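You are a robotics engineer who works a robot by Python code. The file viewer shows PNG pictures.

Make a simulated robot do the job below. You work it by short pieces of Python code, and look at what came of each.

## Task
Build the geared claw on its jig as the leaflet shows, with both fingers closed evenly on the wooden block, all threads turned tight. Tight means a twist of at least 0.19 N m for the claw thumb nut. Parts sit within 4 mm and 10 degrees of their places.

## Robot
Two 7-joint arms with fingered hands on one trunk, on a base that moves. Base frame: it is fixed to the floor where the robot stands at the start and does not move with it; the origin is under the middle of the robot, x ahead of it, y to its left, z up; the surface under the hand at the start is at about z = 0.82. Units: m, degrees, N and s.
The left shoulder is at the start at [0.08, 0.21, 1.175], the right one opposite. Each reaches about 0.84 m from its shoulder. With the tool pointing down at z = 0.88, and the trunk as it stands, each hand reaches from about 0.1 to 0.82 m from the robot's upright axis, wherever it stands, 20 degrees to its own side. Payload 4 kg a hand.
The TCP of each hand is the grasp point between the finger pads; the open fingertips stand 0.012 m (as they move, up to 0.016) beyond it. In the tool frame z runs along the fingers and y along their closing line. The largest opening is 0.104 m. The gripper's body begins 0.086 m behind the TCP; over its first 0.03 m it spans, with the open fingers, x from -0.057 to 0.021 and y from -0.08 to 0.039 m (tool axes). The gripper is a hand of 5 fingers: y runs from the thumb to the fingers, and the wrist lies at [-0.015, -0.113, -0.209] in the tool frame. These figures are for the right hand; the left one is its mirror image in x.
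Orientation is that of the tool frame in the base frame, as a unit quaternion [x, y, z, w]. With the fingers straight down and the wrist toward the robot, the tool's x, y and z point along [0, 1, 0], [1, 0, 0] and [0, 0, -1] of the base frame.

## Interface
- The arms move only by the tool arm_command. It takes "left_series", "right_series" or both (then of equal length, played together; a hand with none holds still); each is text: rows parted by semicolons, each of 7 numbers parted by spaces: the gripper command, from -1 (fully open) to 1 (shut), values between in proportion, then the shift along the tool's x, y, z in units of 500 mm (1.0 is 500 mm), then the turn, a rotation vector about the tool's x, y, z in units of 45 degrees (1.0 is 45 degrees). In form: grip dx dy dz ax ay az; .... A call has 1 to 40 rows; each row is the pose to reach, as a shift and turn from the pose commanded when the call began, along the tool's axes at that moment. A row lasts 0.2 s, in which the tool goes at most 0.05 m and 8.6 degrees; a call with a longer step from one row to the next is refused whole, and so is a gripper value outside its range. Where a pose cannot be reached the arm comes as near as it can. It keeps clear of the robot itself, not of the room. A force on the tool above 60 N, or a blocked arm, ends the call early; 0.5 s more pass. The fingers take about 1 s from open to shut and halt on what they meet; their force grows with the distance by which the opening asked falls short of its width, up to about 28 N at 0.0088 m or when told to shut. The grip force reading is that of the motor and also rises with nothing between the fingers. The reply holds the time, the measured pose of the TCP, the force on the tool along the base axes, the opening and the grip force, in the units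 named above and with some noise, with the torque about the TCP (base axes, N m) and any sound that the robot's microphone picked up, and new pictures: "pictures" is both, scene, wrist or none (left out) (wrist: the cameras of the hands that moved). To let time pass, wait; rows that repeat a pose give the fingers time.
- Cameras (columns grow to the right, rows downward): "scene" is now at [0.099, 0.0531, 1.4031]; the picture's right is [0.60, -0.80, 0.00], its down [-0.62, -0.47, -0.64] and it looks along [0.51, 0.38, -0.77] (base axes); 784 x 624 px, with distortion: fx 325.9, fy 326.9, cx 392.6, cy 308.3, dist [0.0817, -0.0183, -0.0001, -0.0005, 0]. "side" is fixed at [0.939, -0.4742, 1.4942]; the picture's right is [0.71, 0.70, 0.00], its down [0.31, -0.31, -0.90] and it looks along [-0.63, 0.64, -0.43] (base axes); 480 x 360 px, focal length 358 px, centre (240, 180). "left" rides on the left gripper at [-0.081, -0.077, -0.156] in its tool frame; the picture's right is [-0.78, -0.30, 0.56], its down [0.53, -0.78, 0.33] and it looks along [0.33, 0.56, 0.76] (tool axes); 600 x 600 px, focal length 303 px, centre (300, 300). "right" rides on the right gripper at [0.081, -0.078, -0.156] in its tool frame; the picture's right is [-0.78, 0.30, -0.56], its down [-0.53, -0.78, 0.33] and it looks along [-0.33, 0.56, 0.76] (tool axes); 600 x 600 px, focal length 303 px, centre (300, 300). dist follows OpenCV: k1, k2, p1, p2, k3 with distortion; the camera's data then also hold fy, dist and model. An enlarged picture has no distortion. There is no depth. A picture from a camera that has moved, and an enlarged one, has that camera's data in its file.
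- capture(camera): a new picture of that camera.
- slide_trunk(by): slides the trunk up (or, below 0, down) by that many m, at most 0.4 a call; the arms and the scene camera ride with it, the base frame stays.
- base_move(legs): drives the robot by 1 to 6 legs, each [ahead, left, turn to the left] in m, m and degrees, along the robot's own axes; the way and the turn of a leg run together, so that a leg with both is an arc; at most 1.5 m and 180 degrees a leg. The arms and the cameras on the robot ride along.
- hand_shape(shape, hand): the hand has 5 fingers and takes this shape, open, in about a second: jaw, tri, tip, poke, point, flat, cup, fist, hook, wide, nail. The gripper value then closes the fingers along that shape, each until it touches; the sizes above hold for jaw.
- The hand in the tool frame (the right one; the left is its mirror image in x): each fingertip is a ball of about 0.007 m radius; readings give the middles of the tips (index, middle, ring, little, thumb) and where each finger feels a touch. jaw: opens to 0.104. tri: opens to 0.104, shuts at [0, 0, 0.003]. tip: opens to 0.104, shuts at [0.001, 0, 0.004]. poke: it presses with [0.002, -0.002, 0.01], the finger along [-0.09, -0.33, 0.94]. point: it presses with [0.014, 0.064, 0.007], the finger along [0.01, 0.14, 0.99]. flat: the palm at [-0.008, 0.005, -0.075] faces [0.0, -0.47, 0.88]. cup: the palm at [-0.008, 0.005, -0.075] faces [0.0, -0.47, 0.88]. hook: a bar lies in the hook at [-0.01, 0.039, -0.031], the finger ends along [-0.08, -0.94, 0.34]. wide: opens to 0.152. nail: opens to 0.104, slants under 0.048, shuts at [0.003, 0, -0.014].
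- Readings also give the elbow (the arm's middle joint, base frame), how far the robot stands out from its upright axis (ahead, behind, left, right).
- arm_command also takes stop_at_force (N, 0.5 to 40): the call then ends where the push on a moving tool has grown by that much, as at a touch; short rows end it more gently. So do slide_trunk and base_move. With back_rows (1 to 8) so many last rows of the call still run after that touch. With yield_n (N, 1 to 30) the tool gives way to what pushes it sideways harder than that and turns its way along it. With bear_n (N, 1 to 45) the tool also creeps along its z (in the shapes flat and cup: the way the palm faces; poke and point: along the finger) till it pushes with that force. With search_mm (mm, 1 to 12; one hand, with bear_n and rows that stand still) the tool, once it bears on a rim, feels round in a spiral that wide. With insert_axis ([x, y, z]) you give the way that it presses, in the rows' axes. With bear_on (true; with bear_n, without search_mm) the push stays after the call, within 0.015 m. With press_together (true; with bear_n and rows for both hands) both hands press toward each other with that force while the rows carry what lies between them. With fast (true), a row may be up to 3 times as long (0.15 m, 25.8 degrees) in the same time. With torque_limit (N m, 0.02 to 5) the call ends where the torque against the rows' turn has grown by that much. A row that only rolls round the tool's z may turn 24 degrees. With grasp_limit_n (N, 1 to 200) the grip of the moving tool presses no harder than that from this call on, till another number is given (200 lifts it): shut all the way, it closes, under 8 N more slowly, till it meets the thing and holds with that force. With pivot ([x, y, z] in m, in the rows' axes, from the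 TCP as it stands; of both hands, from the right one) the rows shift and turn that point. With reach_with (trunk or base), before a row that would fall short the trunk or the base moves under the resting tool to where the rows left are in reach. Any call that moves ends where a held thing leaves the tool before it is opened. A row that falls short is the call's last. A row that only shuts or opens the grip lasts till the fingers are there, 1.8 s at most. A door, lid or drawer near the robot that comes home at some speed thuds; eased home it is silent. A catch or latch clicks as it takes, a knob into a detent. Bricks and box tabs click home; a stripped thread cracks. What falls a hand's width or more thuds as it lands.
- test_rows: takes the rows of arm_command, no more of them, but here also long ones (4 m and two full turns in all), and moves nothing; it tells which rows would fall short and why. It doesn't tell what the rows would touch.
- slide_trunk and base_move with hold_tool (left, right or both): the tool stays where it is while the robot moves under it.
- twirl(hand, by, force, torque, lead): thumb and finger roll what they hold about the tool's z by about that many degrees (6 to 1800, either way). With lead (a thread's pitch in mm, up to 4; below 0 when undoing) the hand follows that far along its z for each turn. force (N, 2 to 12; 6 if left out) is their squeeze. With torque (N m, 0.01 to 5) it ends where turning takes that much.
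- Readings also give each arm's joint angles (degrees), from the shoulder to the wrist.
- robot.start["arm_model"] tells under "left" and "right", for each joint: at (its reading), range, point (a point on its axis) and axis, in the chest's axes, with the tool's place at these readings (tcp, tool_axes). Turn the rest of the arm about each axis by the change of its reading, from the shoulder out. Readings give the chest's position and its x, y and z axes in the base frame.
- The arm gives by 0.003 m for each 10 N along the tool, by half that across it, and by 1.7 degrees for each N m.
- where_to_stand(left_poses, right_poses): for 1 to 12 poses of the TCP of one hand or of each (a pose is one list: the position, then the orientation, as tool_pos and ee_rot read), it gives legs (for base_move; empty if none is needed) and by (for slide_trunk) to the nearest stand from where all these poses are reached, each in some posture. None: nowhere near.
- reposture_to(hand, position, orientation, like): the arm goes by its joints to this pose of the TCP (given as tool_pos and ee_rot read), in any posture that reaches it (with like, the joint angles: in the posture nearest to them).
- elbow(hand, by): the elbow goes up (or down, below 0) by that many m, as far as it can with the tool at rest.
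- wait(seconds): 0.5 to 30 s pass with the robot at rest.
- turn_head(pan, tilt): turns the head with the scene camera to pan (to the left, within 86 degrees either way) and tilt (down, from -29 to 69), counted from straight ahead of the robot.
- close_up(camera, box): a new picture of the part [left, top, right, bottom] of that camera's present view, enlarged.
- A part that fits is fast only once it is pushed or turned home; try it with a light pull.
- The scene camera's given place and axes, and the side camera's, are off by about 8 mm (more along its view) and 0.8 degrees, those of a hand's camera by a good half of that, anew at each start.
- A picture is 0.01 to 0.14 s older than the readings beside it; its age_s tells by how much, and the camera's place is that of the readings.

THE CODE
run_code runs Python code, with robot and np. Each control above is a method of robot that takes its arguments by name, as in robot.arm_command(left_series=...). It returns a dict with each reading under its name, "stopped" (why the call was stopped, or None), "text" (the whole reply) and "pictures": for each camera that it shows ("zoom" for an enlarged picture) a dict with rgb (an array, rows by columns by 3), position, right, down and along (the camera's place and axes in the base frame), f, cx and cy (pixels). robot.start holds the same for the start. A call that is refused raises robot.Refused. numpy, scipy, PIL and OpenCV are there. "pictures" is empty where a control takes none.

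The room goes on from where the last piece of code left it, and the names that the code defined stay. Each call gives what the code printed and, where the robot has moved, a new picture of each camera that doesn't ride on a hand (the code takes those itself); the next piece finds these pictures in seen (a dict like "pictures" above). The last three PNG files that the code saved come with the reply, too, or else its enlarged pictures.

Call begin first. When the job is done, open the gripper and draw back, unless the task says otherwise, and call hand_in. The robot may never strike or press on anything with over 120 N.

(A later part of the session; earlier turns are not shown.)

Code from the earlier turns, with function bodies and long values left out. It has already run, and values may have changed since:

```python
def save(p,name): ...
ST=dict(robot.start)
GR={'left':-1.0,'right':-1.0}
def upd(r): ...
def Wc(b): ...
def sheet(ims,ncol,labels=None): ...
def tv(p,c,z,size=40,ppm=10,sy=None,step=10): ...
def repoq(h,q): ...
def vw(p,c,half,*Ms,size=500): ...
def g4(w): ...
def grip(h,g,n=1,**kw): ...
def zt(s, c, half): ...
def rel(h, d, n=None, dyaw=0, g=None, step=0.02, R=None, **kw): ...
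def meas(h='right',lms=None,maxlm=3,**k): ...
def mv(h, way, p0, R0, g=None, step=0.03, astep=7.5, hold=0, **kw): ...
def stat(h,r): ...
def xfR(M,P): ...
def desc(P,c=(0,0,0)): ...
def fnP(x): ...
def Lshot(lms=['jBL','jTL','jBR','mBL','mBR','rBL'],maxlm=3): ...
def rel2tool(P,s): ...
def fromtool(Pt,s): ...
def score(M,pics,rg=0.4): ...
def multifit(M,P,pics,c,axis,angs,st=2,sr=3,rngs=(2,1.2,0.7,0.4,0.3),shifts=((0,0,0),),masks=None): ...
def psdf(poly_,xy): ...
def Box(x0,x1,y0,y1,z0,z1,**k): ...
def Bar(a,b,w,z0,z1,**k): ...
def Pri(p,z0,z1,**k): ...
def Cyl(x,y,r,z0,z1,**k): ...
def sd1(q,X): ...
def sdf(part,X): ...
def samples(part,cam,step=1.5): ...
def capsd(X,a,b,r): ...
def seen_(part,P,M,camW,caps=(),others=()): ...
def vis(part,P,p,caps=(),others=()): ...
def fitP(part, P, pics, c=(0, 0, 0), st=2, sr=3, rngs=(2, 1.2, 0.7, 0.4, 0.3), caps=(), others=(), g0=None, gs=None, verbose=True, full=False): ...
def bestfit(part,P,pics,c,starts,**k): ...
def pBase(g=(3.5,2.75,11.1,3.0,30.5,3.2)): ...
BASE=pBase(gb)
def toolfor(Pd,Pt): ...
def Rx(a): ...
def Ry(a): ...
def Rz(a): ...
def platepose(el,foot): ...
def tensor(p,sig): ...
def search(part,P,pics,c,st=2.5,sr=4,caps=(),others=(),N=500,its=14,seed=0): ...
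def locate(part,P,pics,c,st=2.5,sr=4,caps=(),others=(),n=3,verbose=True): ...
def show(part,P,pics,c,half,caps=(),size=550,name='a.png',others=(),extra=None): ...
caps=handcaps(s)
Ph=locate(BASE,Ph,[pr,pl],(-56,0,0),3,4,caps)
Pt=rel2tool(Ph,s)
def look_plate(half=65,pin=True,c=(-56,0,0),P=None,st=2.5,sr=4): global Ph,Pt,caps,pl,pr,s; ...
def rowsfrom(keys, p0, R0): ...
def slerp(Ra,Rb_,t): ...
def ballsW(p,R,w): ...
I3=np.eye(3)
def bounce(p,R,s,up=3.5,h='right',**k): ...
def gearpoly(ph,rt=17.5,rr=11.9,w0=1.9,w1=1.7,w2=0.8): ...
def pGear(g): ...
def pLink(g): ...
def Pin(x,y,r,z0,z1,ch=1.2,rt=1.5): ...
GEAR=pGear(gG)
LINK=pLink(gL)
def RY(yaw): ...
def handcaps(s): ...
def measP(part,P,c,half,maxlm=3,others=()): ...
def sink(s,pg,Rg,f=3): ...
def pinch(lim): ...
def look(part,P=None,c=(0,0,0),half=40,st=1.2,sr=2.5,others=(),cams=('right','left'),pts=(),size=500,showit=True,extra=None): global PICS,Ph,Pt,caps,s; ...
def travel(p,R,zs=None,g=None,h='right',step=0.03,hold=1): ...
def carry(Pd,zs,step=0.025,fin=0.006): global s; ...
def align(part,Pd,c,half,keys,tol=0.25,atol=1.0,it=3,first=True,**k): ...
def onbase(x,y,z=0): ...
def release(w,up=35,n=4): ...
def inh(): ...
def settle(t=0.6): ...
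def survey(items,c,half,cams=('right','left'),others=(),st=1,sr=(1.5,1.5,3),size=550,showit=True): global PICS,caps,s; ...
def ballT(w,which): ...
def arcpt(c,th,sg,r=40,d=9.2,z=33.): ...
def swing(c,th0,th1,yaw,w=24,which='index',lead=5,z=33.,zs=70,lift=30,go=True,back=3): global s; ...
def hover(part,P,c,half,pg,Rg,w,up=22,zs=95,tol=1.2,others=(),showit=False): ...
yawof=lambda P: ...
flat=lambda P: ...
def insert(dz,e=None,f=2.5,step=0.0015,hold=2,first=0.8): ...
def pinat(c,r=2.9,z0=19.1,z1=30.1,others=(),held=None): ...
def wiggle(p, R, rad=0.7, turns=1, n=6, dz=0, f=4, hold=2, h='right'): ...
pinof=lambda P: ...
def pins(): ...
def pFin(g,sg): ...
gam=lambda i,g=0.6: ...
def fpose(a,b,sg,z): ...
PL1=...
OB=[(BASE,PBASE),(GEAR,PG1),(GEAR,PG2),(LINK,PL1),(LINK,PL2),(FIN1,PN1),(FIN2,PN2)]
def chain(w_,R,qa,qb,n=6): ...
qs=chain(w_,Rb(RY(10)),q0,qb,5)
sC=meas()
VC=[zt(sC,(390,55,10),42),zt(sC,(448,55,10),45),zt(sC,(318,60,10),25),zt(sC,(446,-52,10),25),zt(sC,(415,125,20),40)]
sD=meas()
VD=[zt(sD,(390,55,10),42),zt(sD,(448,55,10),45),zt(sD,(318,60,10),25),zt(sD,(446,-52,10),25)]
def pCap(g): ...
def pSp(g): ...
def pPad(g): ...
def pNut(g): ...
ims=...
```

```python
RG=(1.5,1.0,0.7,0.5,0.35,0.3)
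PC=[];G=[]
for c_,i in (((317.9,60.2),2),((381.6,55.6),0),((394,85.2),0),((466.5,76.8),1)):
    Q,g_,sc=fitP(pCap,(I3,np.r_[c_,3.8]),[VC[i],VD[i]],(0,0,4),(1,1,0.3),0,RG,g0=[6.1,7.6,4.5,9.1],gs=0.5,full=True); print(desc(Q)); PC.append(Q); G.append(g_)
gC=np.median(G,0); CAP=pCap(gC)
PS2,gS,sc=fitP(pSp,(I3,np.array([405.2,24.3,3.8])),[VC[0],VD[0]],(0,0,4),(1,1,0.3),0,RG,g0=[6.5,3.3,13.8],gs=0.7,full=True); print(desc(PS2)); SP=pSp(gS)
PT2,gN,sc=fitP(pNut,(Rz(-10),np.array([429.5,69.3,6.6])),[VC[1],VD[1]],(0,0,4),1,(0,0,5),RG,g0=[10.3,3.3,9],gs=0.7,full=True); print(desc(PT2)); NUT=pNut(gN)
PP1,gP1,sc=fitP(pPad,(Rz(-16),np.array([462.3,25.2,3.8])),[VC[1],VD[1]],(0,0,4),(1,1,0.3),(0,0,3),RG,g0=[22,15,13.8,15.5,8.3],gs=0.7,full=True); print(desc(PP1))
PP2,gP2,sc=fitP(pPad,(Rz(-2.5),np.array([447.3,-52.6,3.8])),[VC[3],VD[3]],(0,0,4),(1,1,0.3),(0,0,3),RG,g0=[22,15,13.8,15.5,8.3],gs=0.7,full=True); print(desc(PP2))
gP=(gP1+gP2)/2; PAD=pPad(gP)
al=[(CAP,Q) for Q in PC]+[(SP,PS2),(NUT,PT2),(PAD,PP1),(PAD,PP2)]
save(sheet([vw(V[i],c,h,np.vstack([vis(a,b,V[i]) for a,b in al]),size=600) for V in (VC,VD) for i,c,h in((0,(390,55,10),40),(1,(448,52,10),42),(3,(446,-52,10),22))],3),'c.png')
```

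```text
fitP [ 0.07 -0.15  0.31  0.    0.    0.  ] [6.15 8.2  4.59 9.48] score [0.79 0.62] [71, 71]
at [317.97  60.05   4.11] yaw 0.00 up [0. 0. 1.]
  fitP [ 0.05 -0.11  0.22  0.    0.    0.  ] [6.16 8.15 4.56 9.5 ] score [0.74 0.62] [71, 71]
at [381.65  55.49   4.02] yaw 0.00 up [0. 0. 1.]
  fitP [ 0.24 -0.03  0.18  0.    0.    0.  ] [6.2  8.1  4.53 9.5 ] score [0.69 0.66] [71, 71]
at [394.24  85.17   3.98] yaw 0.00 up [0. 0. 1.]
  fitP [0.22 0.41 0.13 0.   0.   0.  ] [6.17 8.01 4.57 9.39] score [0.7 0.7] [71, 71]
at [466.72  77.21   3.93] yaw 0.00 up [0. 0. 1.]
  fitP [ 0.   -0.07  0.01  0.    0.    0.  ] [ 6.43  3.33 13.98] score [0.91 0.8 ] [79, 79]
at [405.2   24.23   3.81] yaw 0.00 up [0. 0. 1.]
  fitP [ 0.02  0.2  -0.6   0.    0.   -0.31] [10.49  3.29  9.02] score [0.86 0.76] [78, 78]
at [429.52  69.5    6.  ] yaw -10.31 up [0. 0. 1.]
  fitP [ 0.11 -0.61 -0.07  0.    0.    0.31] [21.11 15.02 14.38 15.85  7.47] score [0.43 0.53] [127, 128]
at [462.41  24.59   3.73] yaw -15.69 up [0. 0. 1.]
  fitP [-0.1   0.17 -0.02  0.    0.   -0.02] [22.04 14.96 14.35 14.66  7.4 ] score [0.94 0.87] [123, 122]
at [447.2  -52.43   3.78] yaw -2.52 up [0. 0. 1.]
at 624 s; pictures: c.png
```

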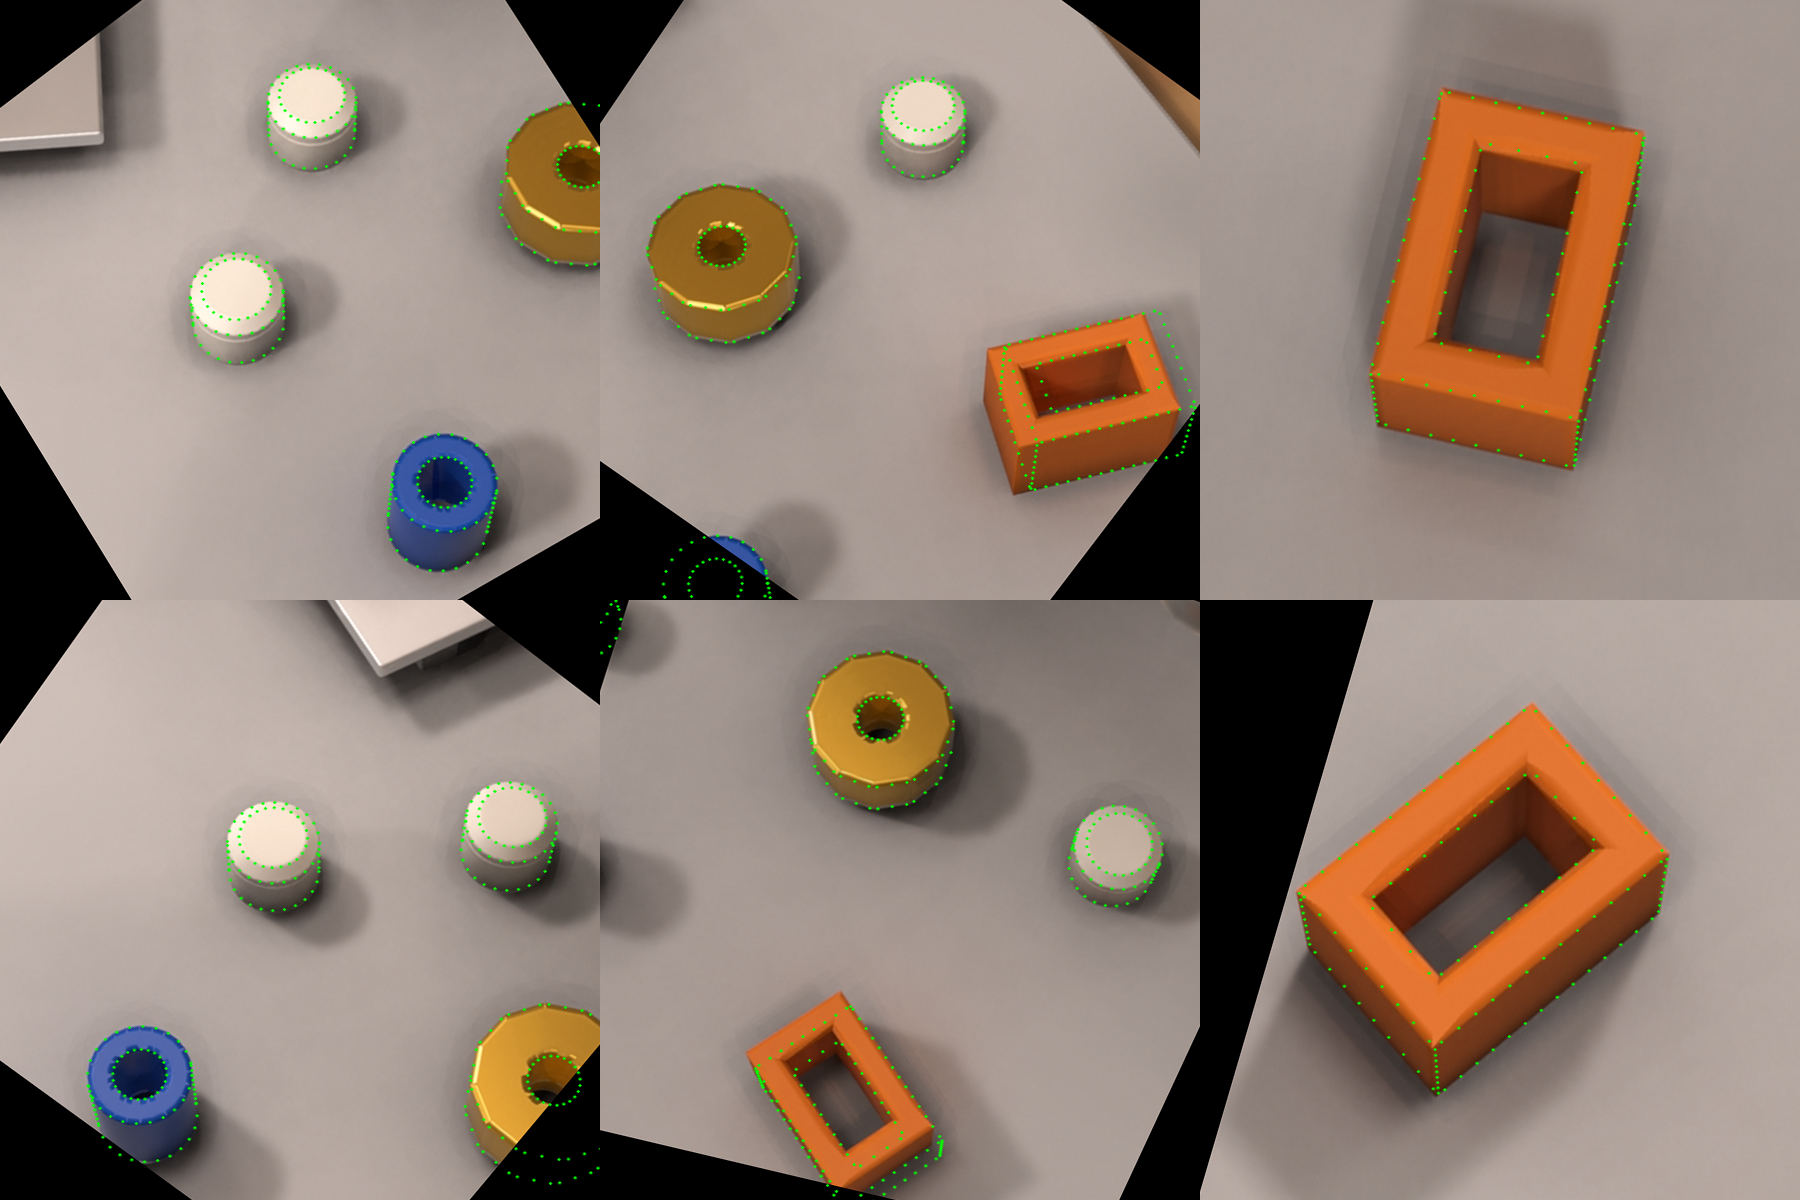

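```python
gP=gP2; PAD=pPad(gP)
PP1=locate(PAD,(Rz(-16),np.array([460.7,25.5,3.8])),[VC[1],VD[1]],(0,0,4),(1.5,1.5,0.2),(0.01,0.01,3)); print(desc(PP1))
travel([130,-60,85],RY(22),zs=110,g=-1)
r=upd(robot.hand_shape(shape='nail',hand='right')); GR['right']=-1
ims=[]
for w in (32,22,12):
    r=grip('right',g4(w),6); settle(0.5); s=meas(); L_=Lshot()
    print(w,ST['right_opening'],(np.array(ST['right_fingertips'])*1000).round(1).tolist())
    c_=s.p+[0,0,22]; ims+=[vw(zt(L_,c_,55),c_,52,size=600),vw(zt(s,c_,55),c_,52,size=600)]
save(sheet([ims[i] for i in (0,2,4,1,3,5)],3),'a.png'); print(s.p)
```

```text
locate [0.79 0.79 0.78] moved [-0.43 -0.29 -0.27] [0.01 0.01 0.14]
at [460.27  25.21   3.53] yaw -15.86 up [ 0. -0.  1.]
right t=628 W [129.9 -61.6  85.2] yaw 21.7 z [-0.     0.006 -1.   ] F [-0.7 -0.2  0.3] T [0.   0.   0.02] open 0.0923 gf 0.1 | stop: None
32 0.0315 [[2.1, 23.1, -13.3], [-9.4, -3.3, -47.5], [-25.8, -6.4, -55.7], [-35.5, -7.8, -62.3], [1.0, -23.9, -14.9]]
22 0.0225 [[2.4, 18.8, -14.0], [-9.5, -3.7, -47.1], [-25.8, -6.4, -55.7], [-35.5, -7.8, -62.3], [2.2, -19.3, -14.9]]
12 0.0122 [[2.4, 12.7, -14.1], [-7.9, -4.0, -47.3], [-24.6, -7.2, -54.6], [-36.0, -7.7, -60.9], [3.6, -13.3, -15.2]]
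[129.9169 -61.09    85.7852]
at 637 s; pictures: scene, side, a.png
```

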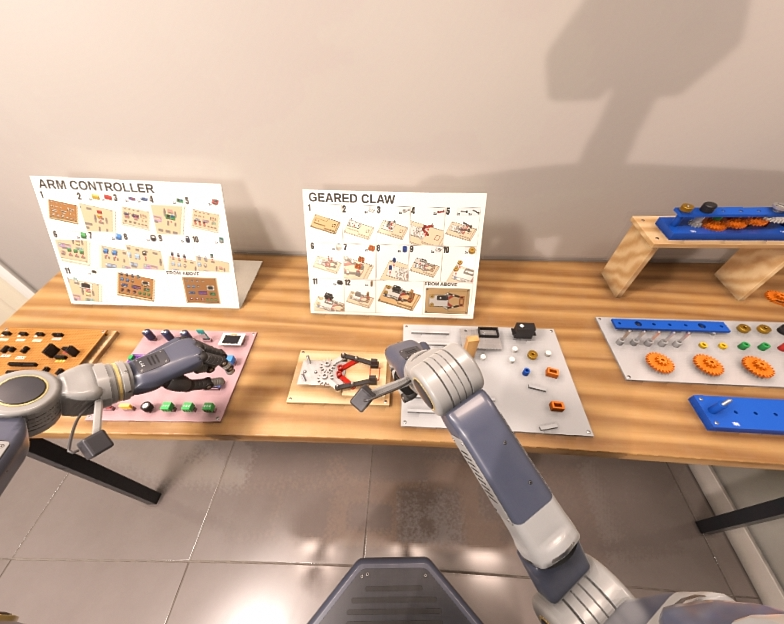

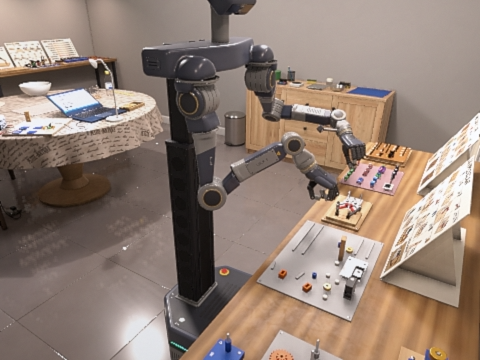

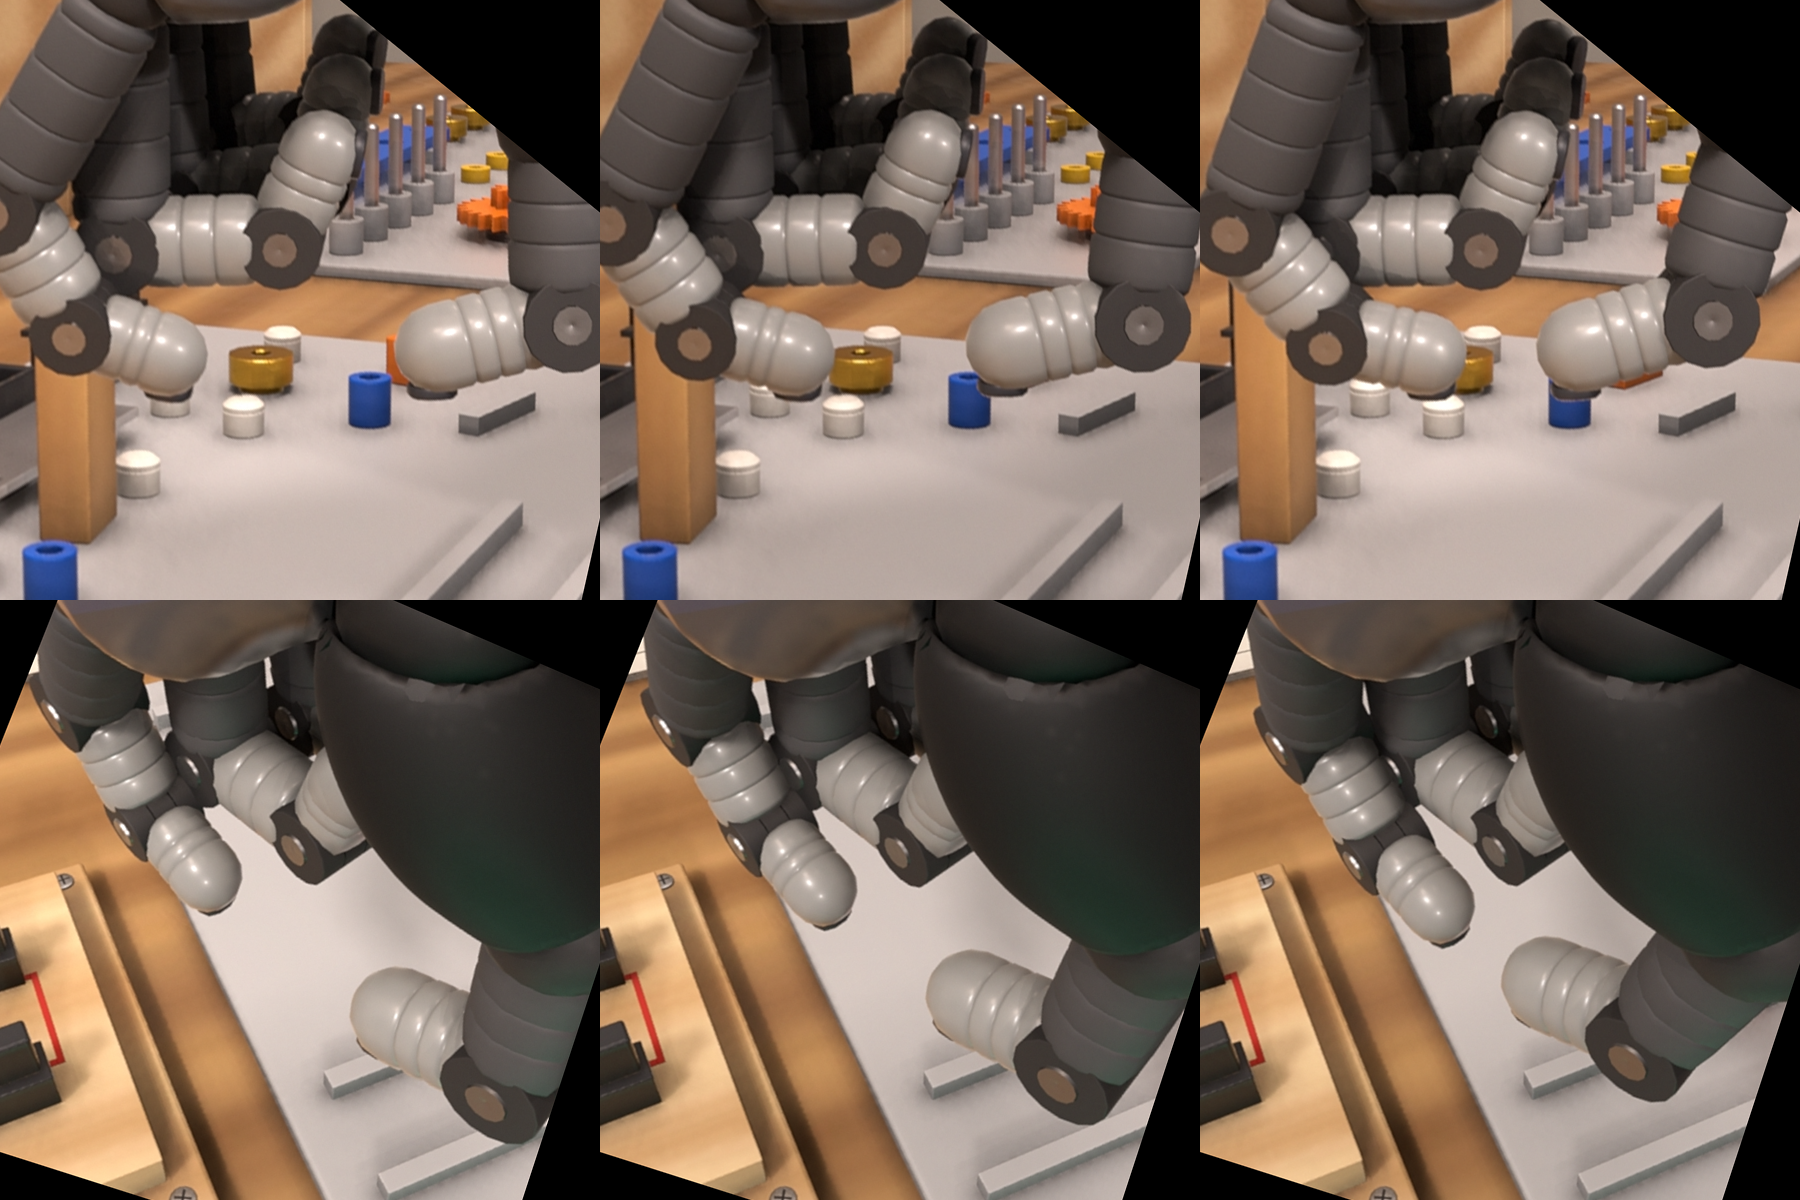

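```python
r=upd(robot.hand_shape(shape='tri',hand='right')); GR['right']=-1
ims=[]
for w in (32,20,10):
    r=grip('right',g4(w),6); settle(0.5); s=meas(); L_=Lshot()
    print(w,ST['right_opening'],(np.array(ST['right_fingertips'])*1000).round(1).tolist())
    c_=s.p+[0,0,12]; ims+=[vw(zt(L_,c_,50),c_,47,size=600),vw(zt(s,c_,50),c_,47,size=600)]
save(sheet([ims[i] for i in (0,2,4,1,3,5)],3),'a.png'); print(s.p)
r=grip('right',g4(2),4); print(ST['right_opening'],(np.array(ST['right_fingertips'])*1000).round(1).tolist())
```

```text
32 0.0322 [[8.8, 21.8, 4.0], [-8.7, 22.8, 3.4], [-25.2, -7.3, -56.5], [-35.5, -7.5, -62.1], [0.0, -24.1, 2.9]]
20 0.0183 [[8.3, 18.1, 3.9], [-9.4, 16.6, 4.0], [-25.1, -6.5, -55.2], [-35.5, -7.5, -62.1], [0.2, -18.1, 2.6]]
10 0.0079 [[9.6, 11.9, 4.0], [-8.9, 11.9, 3.7], [-25.1, -6.5, -55.2], [-35.5, -7.5, -62.1], [0.5, -13.3, 2.7]]
[129.9051 -61.098   85.7737]
0.0 [[8.0, 3.3, 3.6], [-8.3, 3.9, 3.1], [-24.8, -7.3, -63.1], [-35.3, -7.5, -67.9], [0.1, -3.0, 1.9]]
at 648 s; pictures: scene, side, a.png
```

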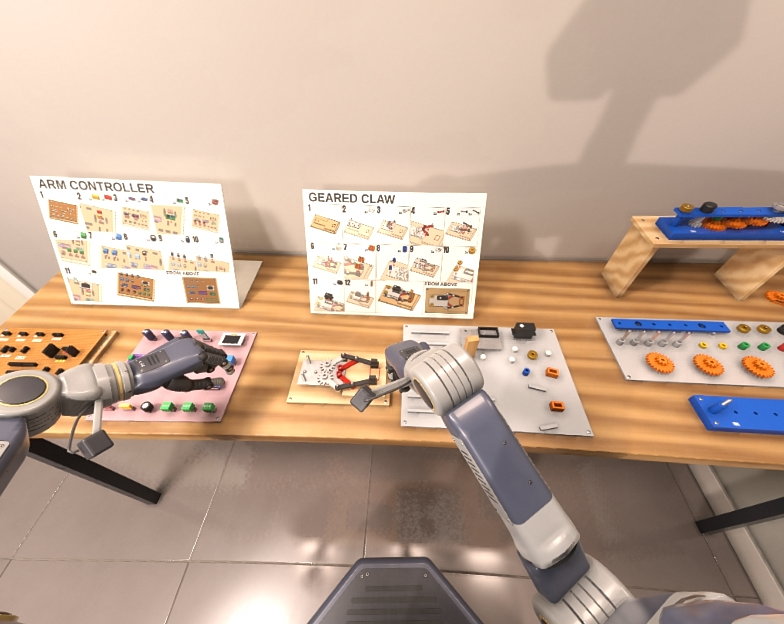

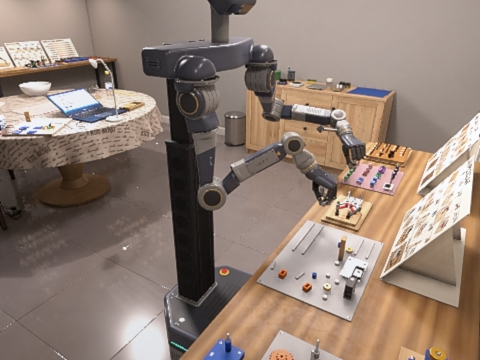

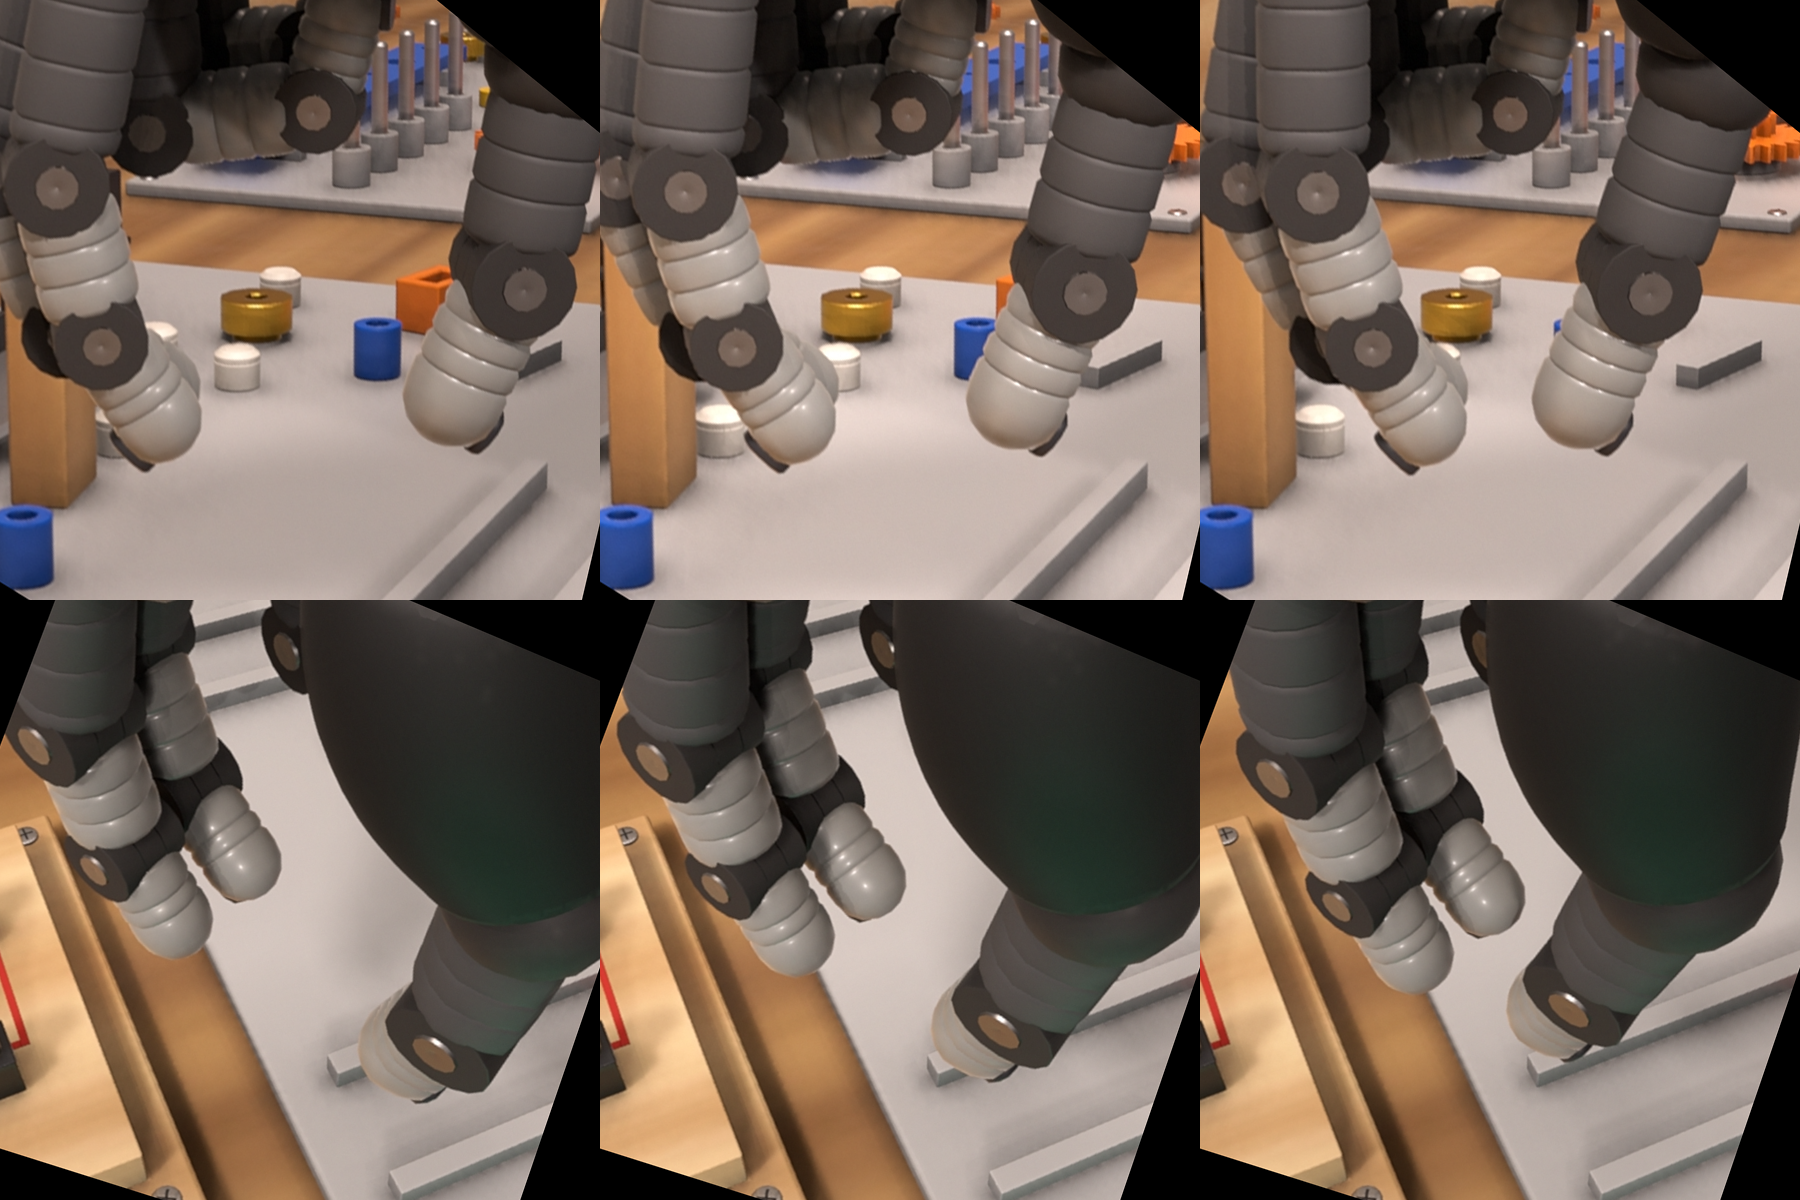

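```python
_hc=handcaps
def handcaps(s):
    if ST['right_shape']!='tri': return _hc(s)
    f=np.array(ST['right_fingertips'])*1000+[0,0,0.8]; W=lambda v:s.p+s.Rt@np.array(v,float); C=[]
    for i in (f[0],f[1]):
        k=np.array([i[0],0.55*i[1]+28,-42]); C+=[(i,i+[0,11,-15],7.2),(i+[0,11,-15],k,8.8),(k,[i[0],25,-100],10)]
    t=f[4]; tk=np.array([0,0.7*t[1]-22,-42]); C+=[(t,t+[0,-8,-17],8.3),(t+[0,-8,-17],tk,10.2),(tk+[0,0,-18],[-5,-45,-100],19),([-28,6,-45],[-28,32,-52],10)]
    return [(W(a),W(b),r) for a,b,r in C]
def tripose(P,yaw,z,y0=1.8):
    R=RY(yaw); return np.r_[(P[1]-R@np.array([0,y0,0]))[:2],z],R
pg,Rg=tripose(PC[1],45,17.2)
s=hover(CAP,PC[1],(0,0,4),22,pg,Rg,21,up=20,zs=105,showit=True); print(s.score,ST['right_joint angles'])
```

```text
right t=654 W [384.6  56.5  36.4] yaw 45.4 z [ 0.002 -0.001 -1.   ] F [0.2 0.5 0.9] T [ 0.    0.   -0.01] open 0.0201 gf 0.0 | stop: None
  measP ['mTR', 'jTR', 'mTL'] part seen off by [0.16 0.12 0.11] score 0.73
  hover err [-0.7  -1.48  1.49] [ 0.06  0.01 -0.27]
  measP ['mTR', 'jTR', 'mTL'] part seen off by [-0.02  0.08  0.08] score 0.72
  hover err [ 1.37 -0.24 -0.91] [ 0.05  0.05 -0.23]
  measP ['mTR', 'jTR', 'mTL'] part seen off by [0.09 0.11 0.11] score 0.73
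  hover err [-0.17  0.32  0.63] [-0.38  0.04  0.25]
0.7273432917363765 [31.5, 28.5, -14.4, 75.6, 38.4, -82.6, -57.4]
at 658 s; pictures: scene, side, a.png
```

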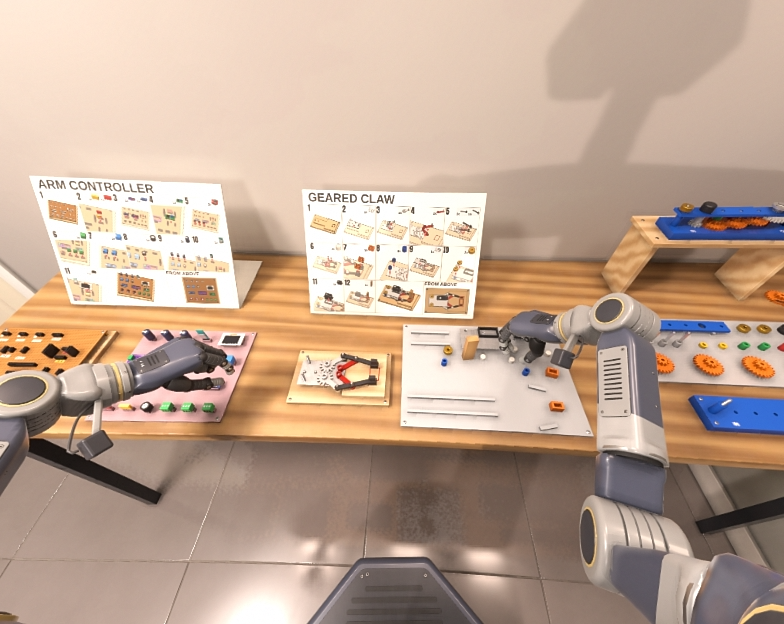

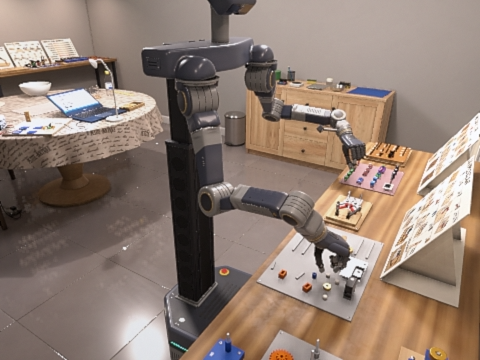

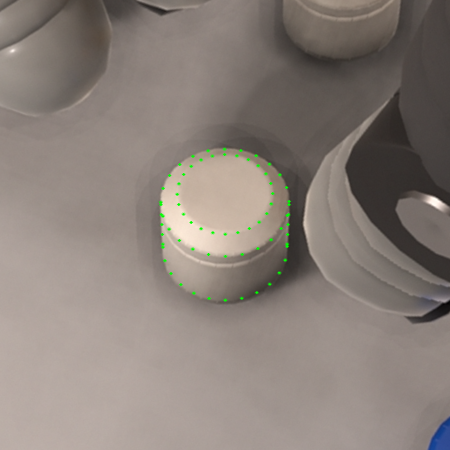

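```python
r=mv('right',[(pg+[0,0,2.5],Rg)],s.p,s.Rt,step=0.003,hold=1,stop_at_force=3); settle(0.5)
s=measP(CAP,PC[1],(0,0,4),22); print(s.p,pg)
r=mv('right',[(pg+[0,0,1.2],Rg),(pg+[0,0,-1.5],Rg)],s.p,s.Rt,step=0.0007,hold=2,stop_at_force=1.8); stat('right',r); r=settle(0.5); stat('right',r)
s=measP(CAP,PC[1],(0,0,4),28); print(s.p,pg)
L_=Lshot(); save(sheet([vw(s.pic,PC[1][1]+[0,0,5],26,size=600),vw(zt(L_,PC[1][1],28),PC[1][1]+[0,0,5],26,size=600)],2),'a.png')
```

```text
measP ['mTR', 'mTL'] part seen off by [0.34 0.14 0.13] score 0.76
[383.268   53.4216  19.7502] [382.9202  54.2144  17.2   ]
  F [0.4 0.1 1.1] T [0.02 0.01 0.01] open 0.024 gf 0.0 touch [(1, [-5.8, 32.5, 1.7])] z [382.4  57.2  15.5] 
  F [-0.   0.1  0.9] T [ 0.01 -0.02  0.  ] open 0.0206 gf 0.1 touch [(1, [-11.2, 19.4, 9.5]), (4, [4.0, -22.1, 12.1])] z [382.2  57.   15.9] 
  measP ['mTR', 'mTL'] part seen off by [0.3  0.21 0.19] score 0.74
[382.4829  54.7404  16.2262] [382.9202  54.2144  17.2   ]
at 662 s; pictures: scene, side, a.png
```

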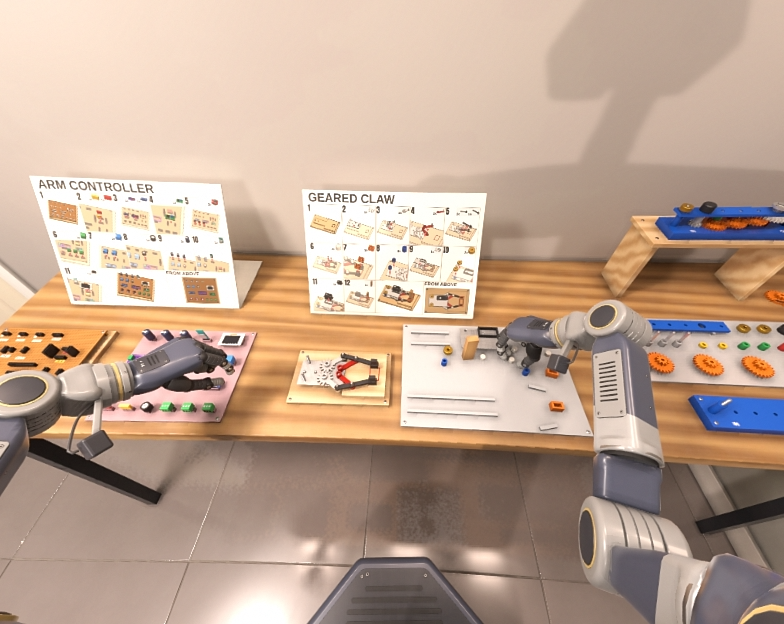

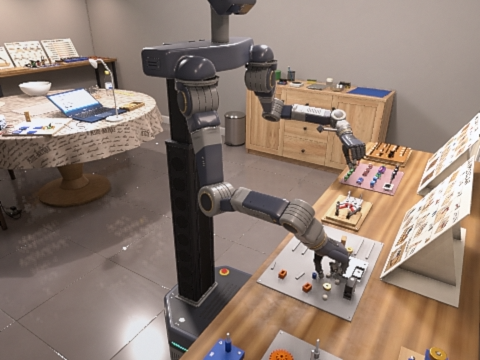

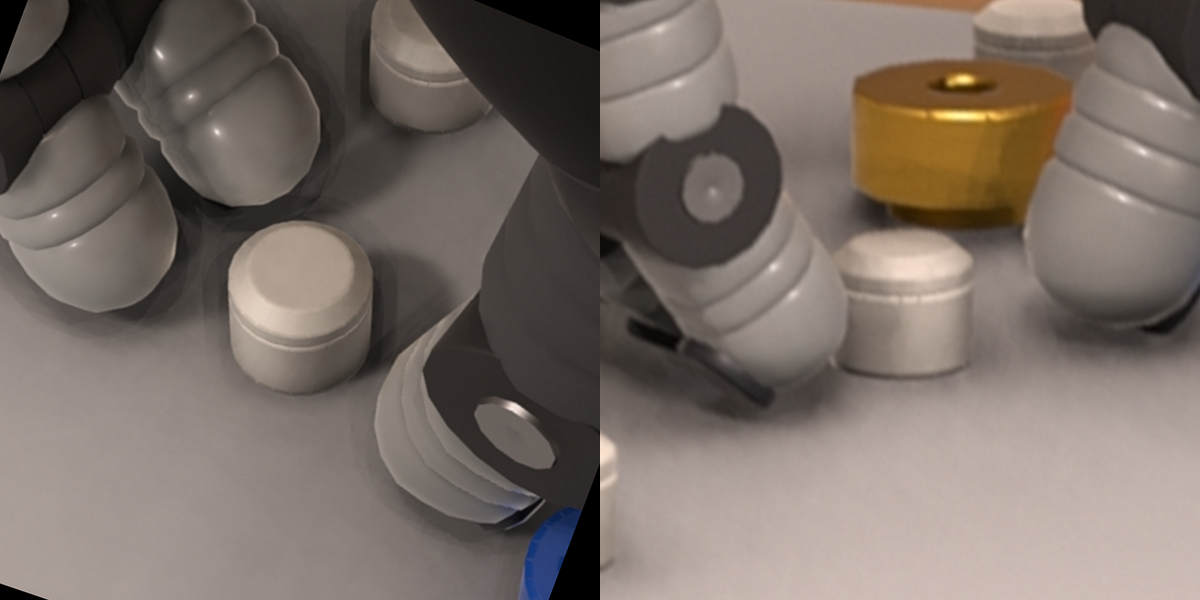

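```python
pinch(4)
look(CAP,PC[1],(0,0,4),26,st=2,sr=3,showit=False)
r=rel('right',[0,0,9],step=0.003,hold=1); stat('right',r); settle(0.5)
look(CAP,None,(0,0,4),26,st=2,sr=4,size=600); print((np.array(ST['right_fingertips'])*1000).round(1).tolist())
```

```text
F [-0.2 -0.1  2.2] T [-0.02  0.01  0.04] open 0.0048 gf 4.0 touch [(0, [6.0, 6.2, 4.1]), (1, [-4.0, 3.3, 4.0]), (4, [1.8, -6.4, 6.9])] z [381.7  56.   15.9] 
  locate [0.62 0.62 0.6 ] moved [-0.94 -0.99  0.42] [0.89 0.78 0.01]
  ['mTR', 'mTL'] in tool [1.73 1.55 8.08] [ 0.004 -0.016 -1.   ] | W at [380.65  54.56   4.45] yaw 0.01 up [ 0.014 -0.016  1.   ]
  F [-0.7 -0.   0.5] T [-0.01  0.02  0.  ] open 0.0061 gf 3.9 touch [(0, [7.0, 5.9, 4.3]), (1, [-4.5, 4.1, 3.9]), (4, [1.3, -5.1, 2.7])] z [382.1  55.8  24.6] 
  locate [0.55 0.54 0.51] moved [ 0.   -0.09 -0.07] [-0.29 -0.35 -0.78]
  ['mTR', 'jTR', 'mTL'] in tool [1.79 1.49 8.15] [ 0.005 -0.008 -1.   ] | W at [379.81  55.08  12.57] yaw -0.76 up [ 0.008 -0.012  1.   ]
[[9.3, 10.9, 4.1], [-9.2, 6.6, 3.4], [-25.2, -6.6, -62.0], [-35.7, -8.1, -67.8], [0.3, -10.3, 3.9]]
at 666 s; pictures: scene, side, a.png
```

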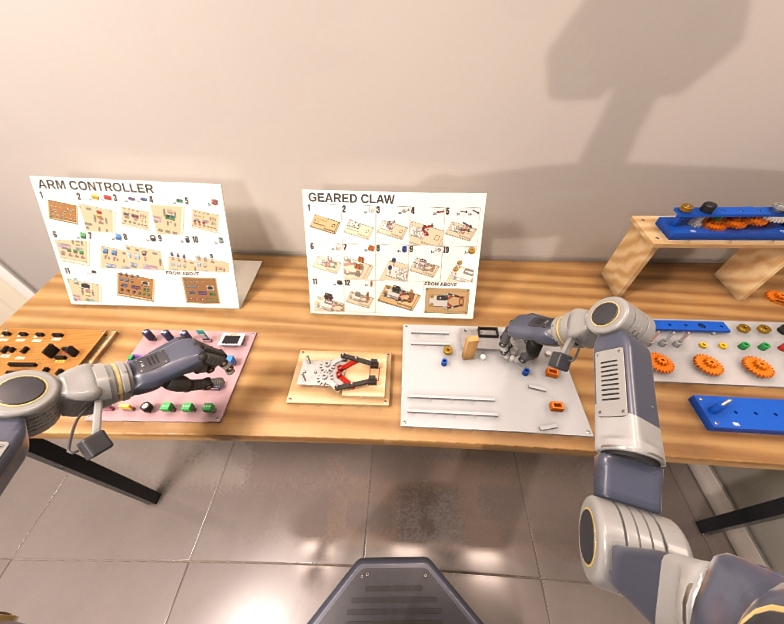

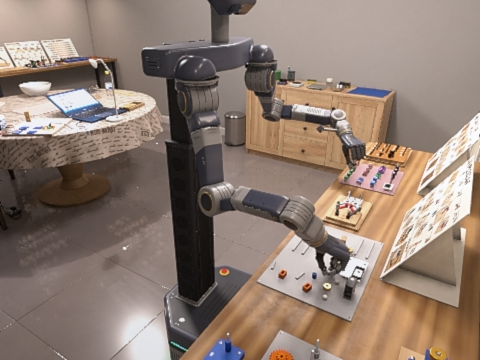

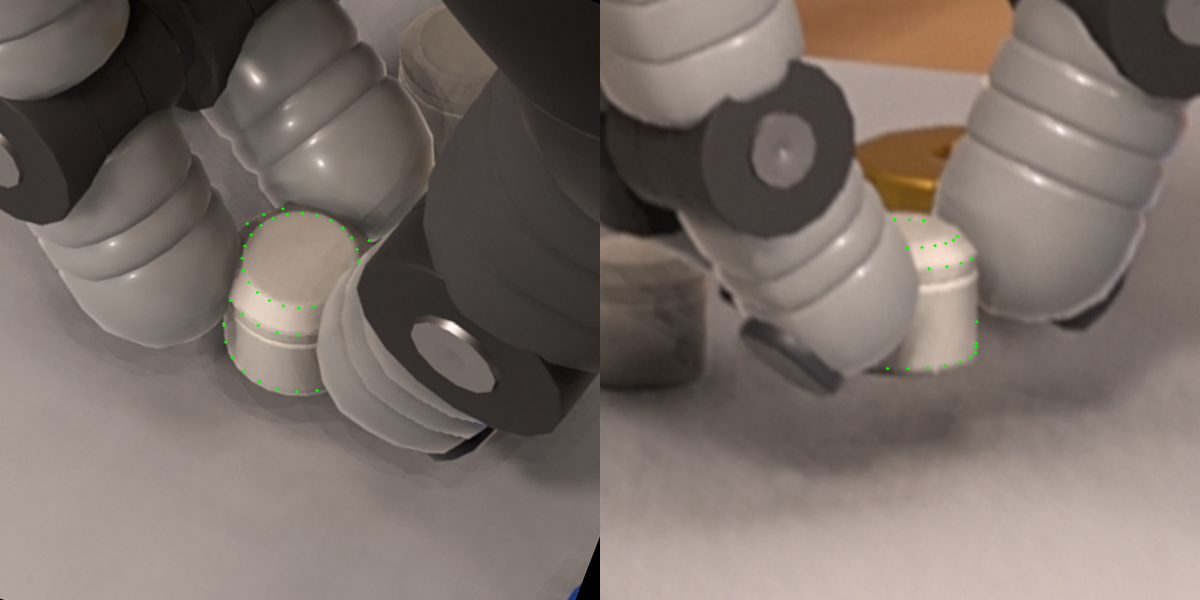

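```python
PINM=Pin(0,0,2.48,0,6.6,ch=1.0,rt=1.2)
def pinfit(c,held,model=PINM,z0=31.1,others=None,st=0.8):
    ot=list(OB if others is None else others)
    ot=[(a,b) for a,b in ot if a is not GEAR and a is not LINK and a is not BASE]+[held]
    Q=fitP(model,(I3,np.r_[c[:2],z0]),PICS,(0,0,0),(st,st,0.15),0,(1.3,0.9,0.6,0.4,0.3),caps,ot,verbose=False,full=True)
    print('  pin at',Q[0][1].round(2),'score %.2f'%Q[2]); return Q[0],Q[2]
def carryT(target,zs,R=None,step=0.025):
    R=s.Rt if R is None else R
    return carry((R@Pt[0],np.array(target,float)),zs,step)
def lookpin(part,c,half=24,cc=(0,0,4),model=PINM,z0=31.1,st=1.0,showit=True,cams=('right','left')):
    look(part,None,cc,half,st=st,sr=(2,2,0.001),others=OB,showit=False,cams=cams)
    Q,sc=pinfit(c,(part,Ph),model,z0)
    if showit: save(sheet([vw(p_,Ph[1]+[0,0,-2],half-3,vis(part,Ph,p_,caps,OB),vis(model,Q,p_,caps,[(part,Ph)]),size=550) for p_ in PICS],len(PICS)),'a.png')
    e=Ph[1]-Q[1]; print('  part - pin',e.round(2)); return Q[1],e
cp=pinof(PL1); print(cp)
r=carryT([cp[0],cp[1],46],105,R=RY(45)); settle(0.6)
cp,e=lookpin(CAP,cp,st=2)
```

```text
[30.1722 30.4737 19.629 ]
  F [-0.2 -0.1  0.6] T [ 0.01 -0.   -0.02] open 0.0061 gf 3.9 touch [(0, [6.4, 5.7, 4.3]), (1, [-4.2, 3.7, 4.1]), (4, [0.5, -4.3, 2.8])] z [ 33.7  30.8 103.9] 
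  F [ 0.3 -0.6  0. ] T [-0.01  0.02 -0.01] open 0.0061 gf 3.8 touch [(0, [5.6, 5.9, 4.8]), (1, [-3.8, 3.2, 4.1]), (4, [0.9, -4.4, 3.1])] z [32.4 31.3 57.1] 
  locate [0.61 0.6  0.59] moved [0.02 0.11 0.21] [ 0.82 -0.4  -0.  ]
  ['jBR', 'jBL', 'jTL'] in tool [1.7  1.55 7.95] [ 0.02  -0.013 -1.   ] | W at [29.09 30.71 45.56] yaw -1.30 up [-0.006 -0.022  1.   ]
  pin at [29.9  30.21 31.08] score 0.65
  part - pin [-0.81  0.49 14.48]
at 674 s; pictures: scene, side, a.png
```

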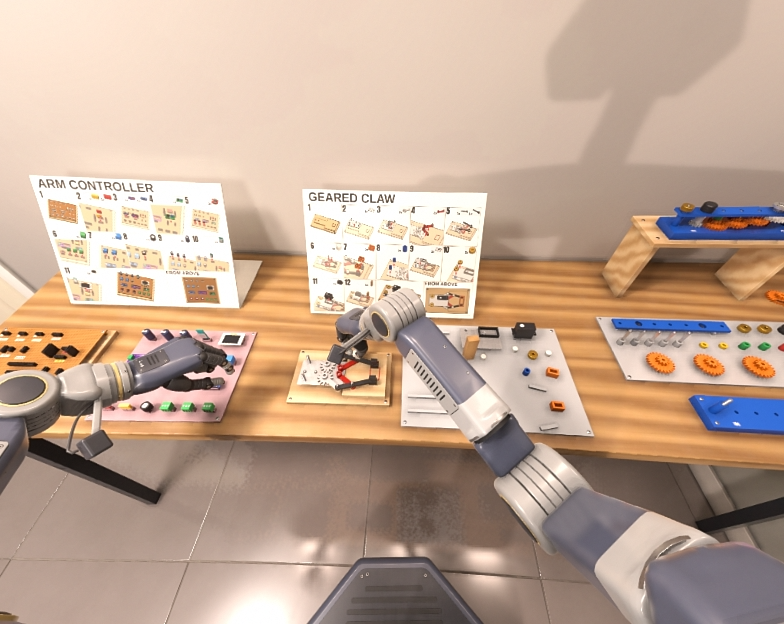

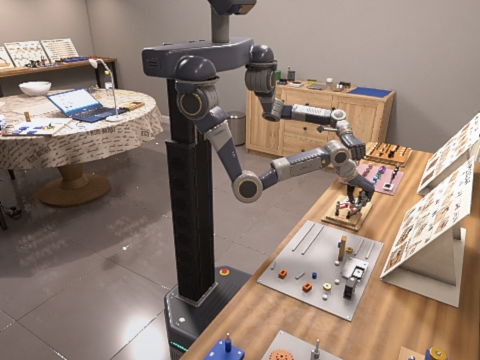

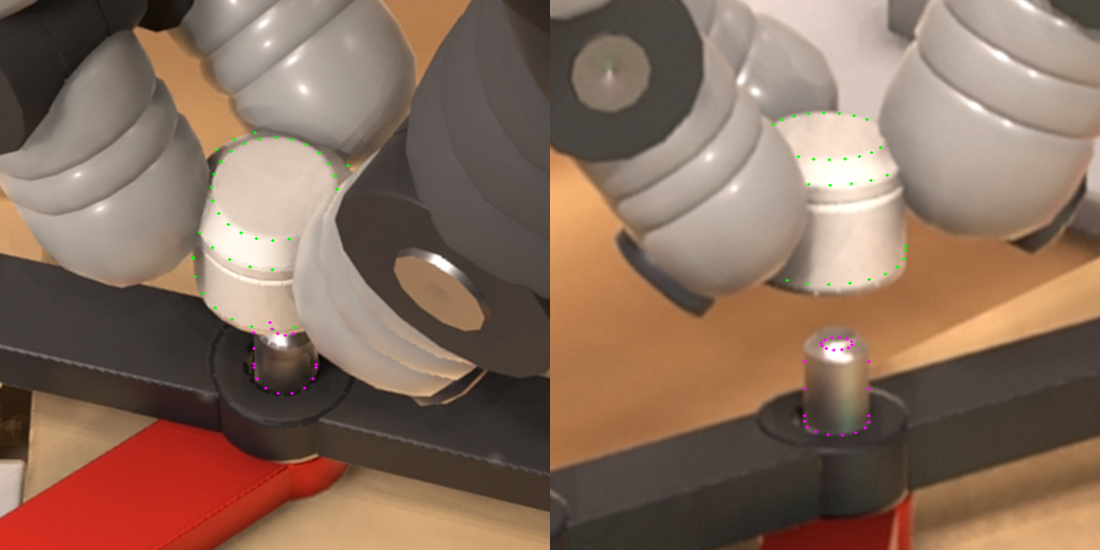

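```python
PINM=Pin(0,0,2.48,0,7.5,ch=1.0,rt=1.5)
def down(e,z,f=3):
    p=s.p+np.r_[-e[:2],z-Ph[1][2]]
    r=mv('right',[(np.r_[p[:2],s.p[2]-0.8],s.Rt),(p,s.Rt)],s.p,s.Rt,step=0.002,hold=2,stop_at_force=f); stat('right',r); settle(0.5); return r
down(e,41.2); cp,e=lookpin(CAP,cp)
```

```text
F [ 0.2  0.3 -0.7] T [-0.01 -0.01  0.  ] open 0.005 gf 3.4 touch [(0, [4.8, 6.9, 3.8]), (1, [-3.7, 3.7, 4.1]), (4, [1.5, -4.2, 3.7])] z [34.7 30.6 52.1] 
  locate [0.59 0.59 0.59] moved [ 0.52 -0.06 -0.22] [ 1.4  -0.16  0.  ]
  ['jBR', 'jBL', 'jTL'] in tool [1.37 1.14 8.17] [ 0.039 -0.029 -0.999] | W at [31.77 29.86 40.51] yaw -1.28 up [-0.006 -0.045  0.999]
  pin at [29.6  29.91 31.06] score 0.63
  part - pin [ 2.17 -0.06  9.45]
at 675 s; pictures: scene, side, a.png
```

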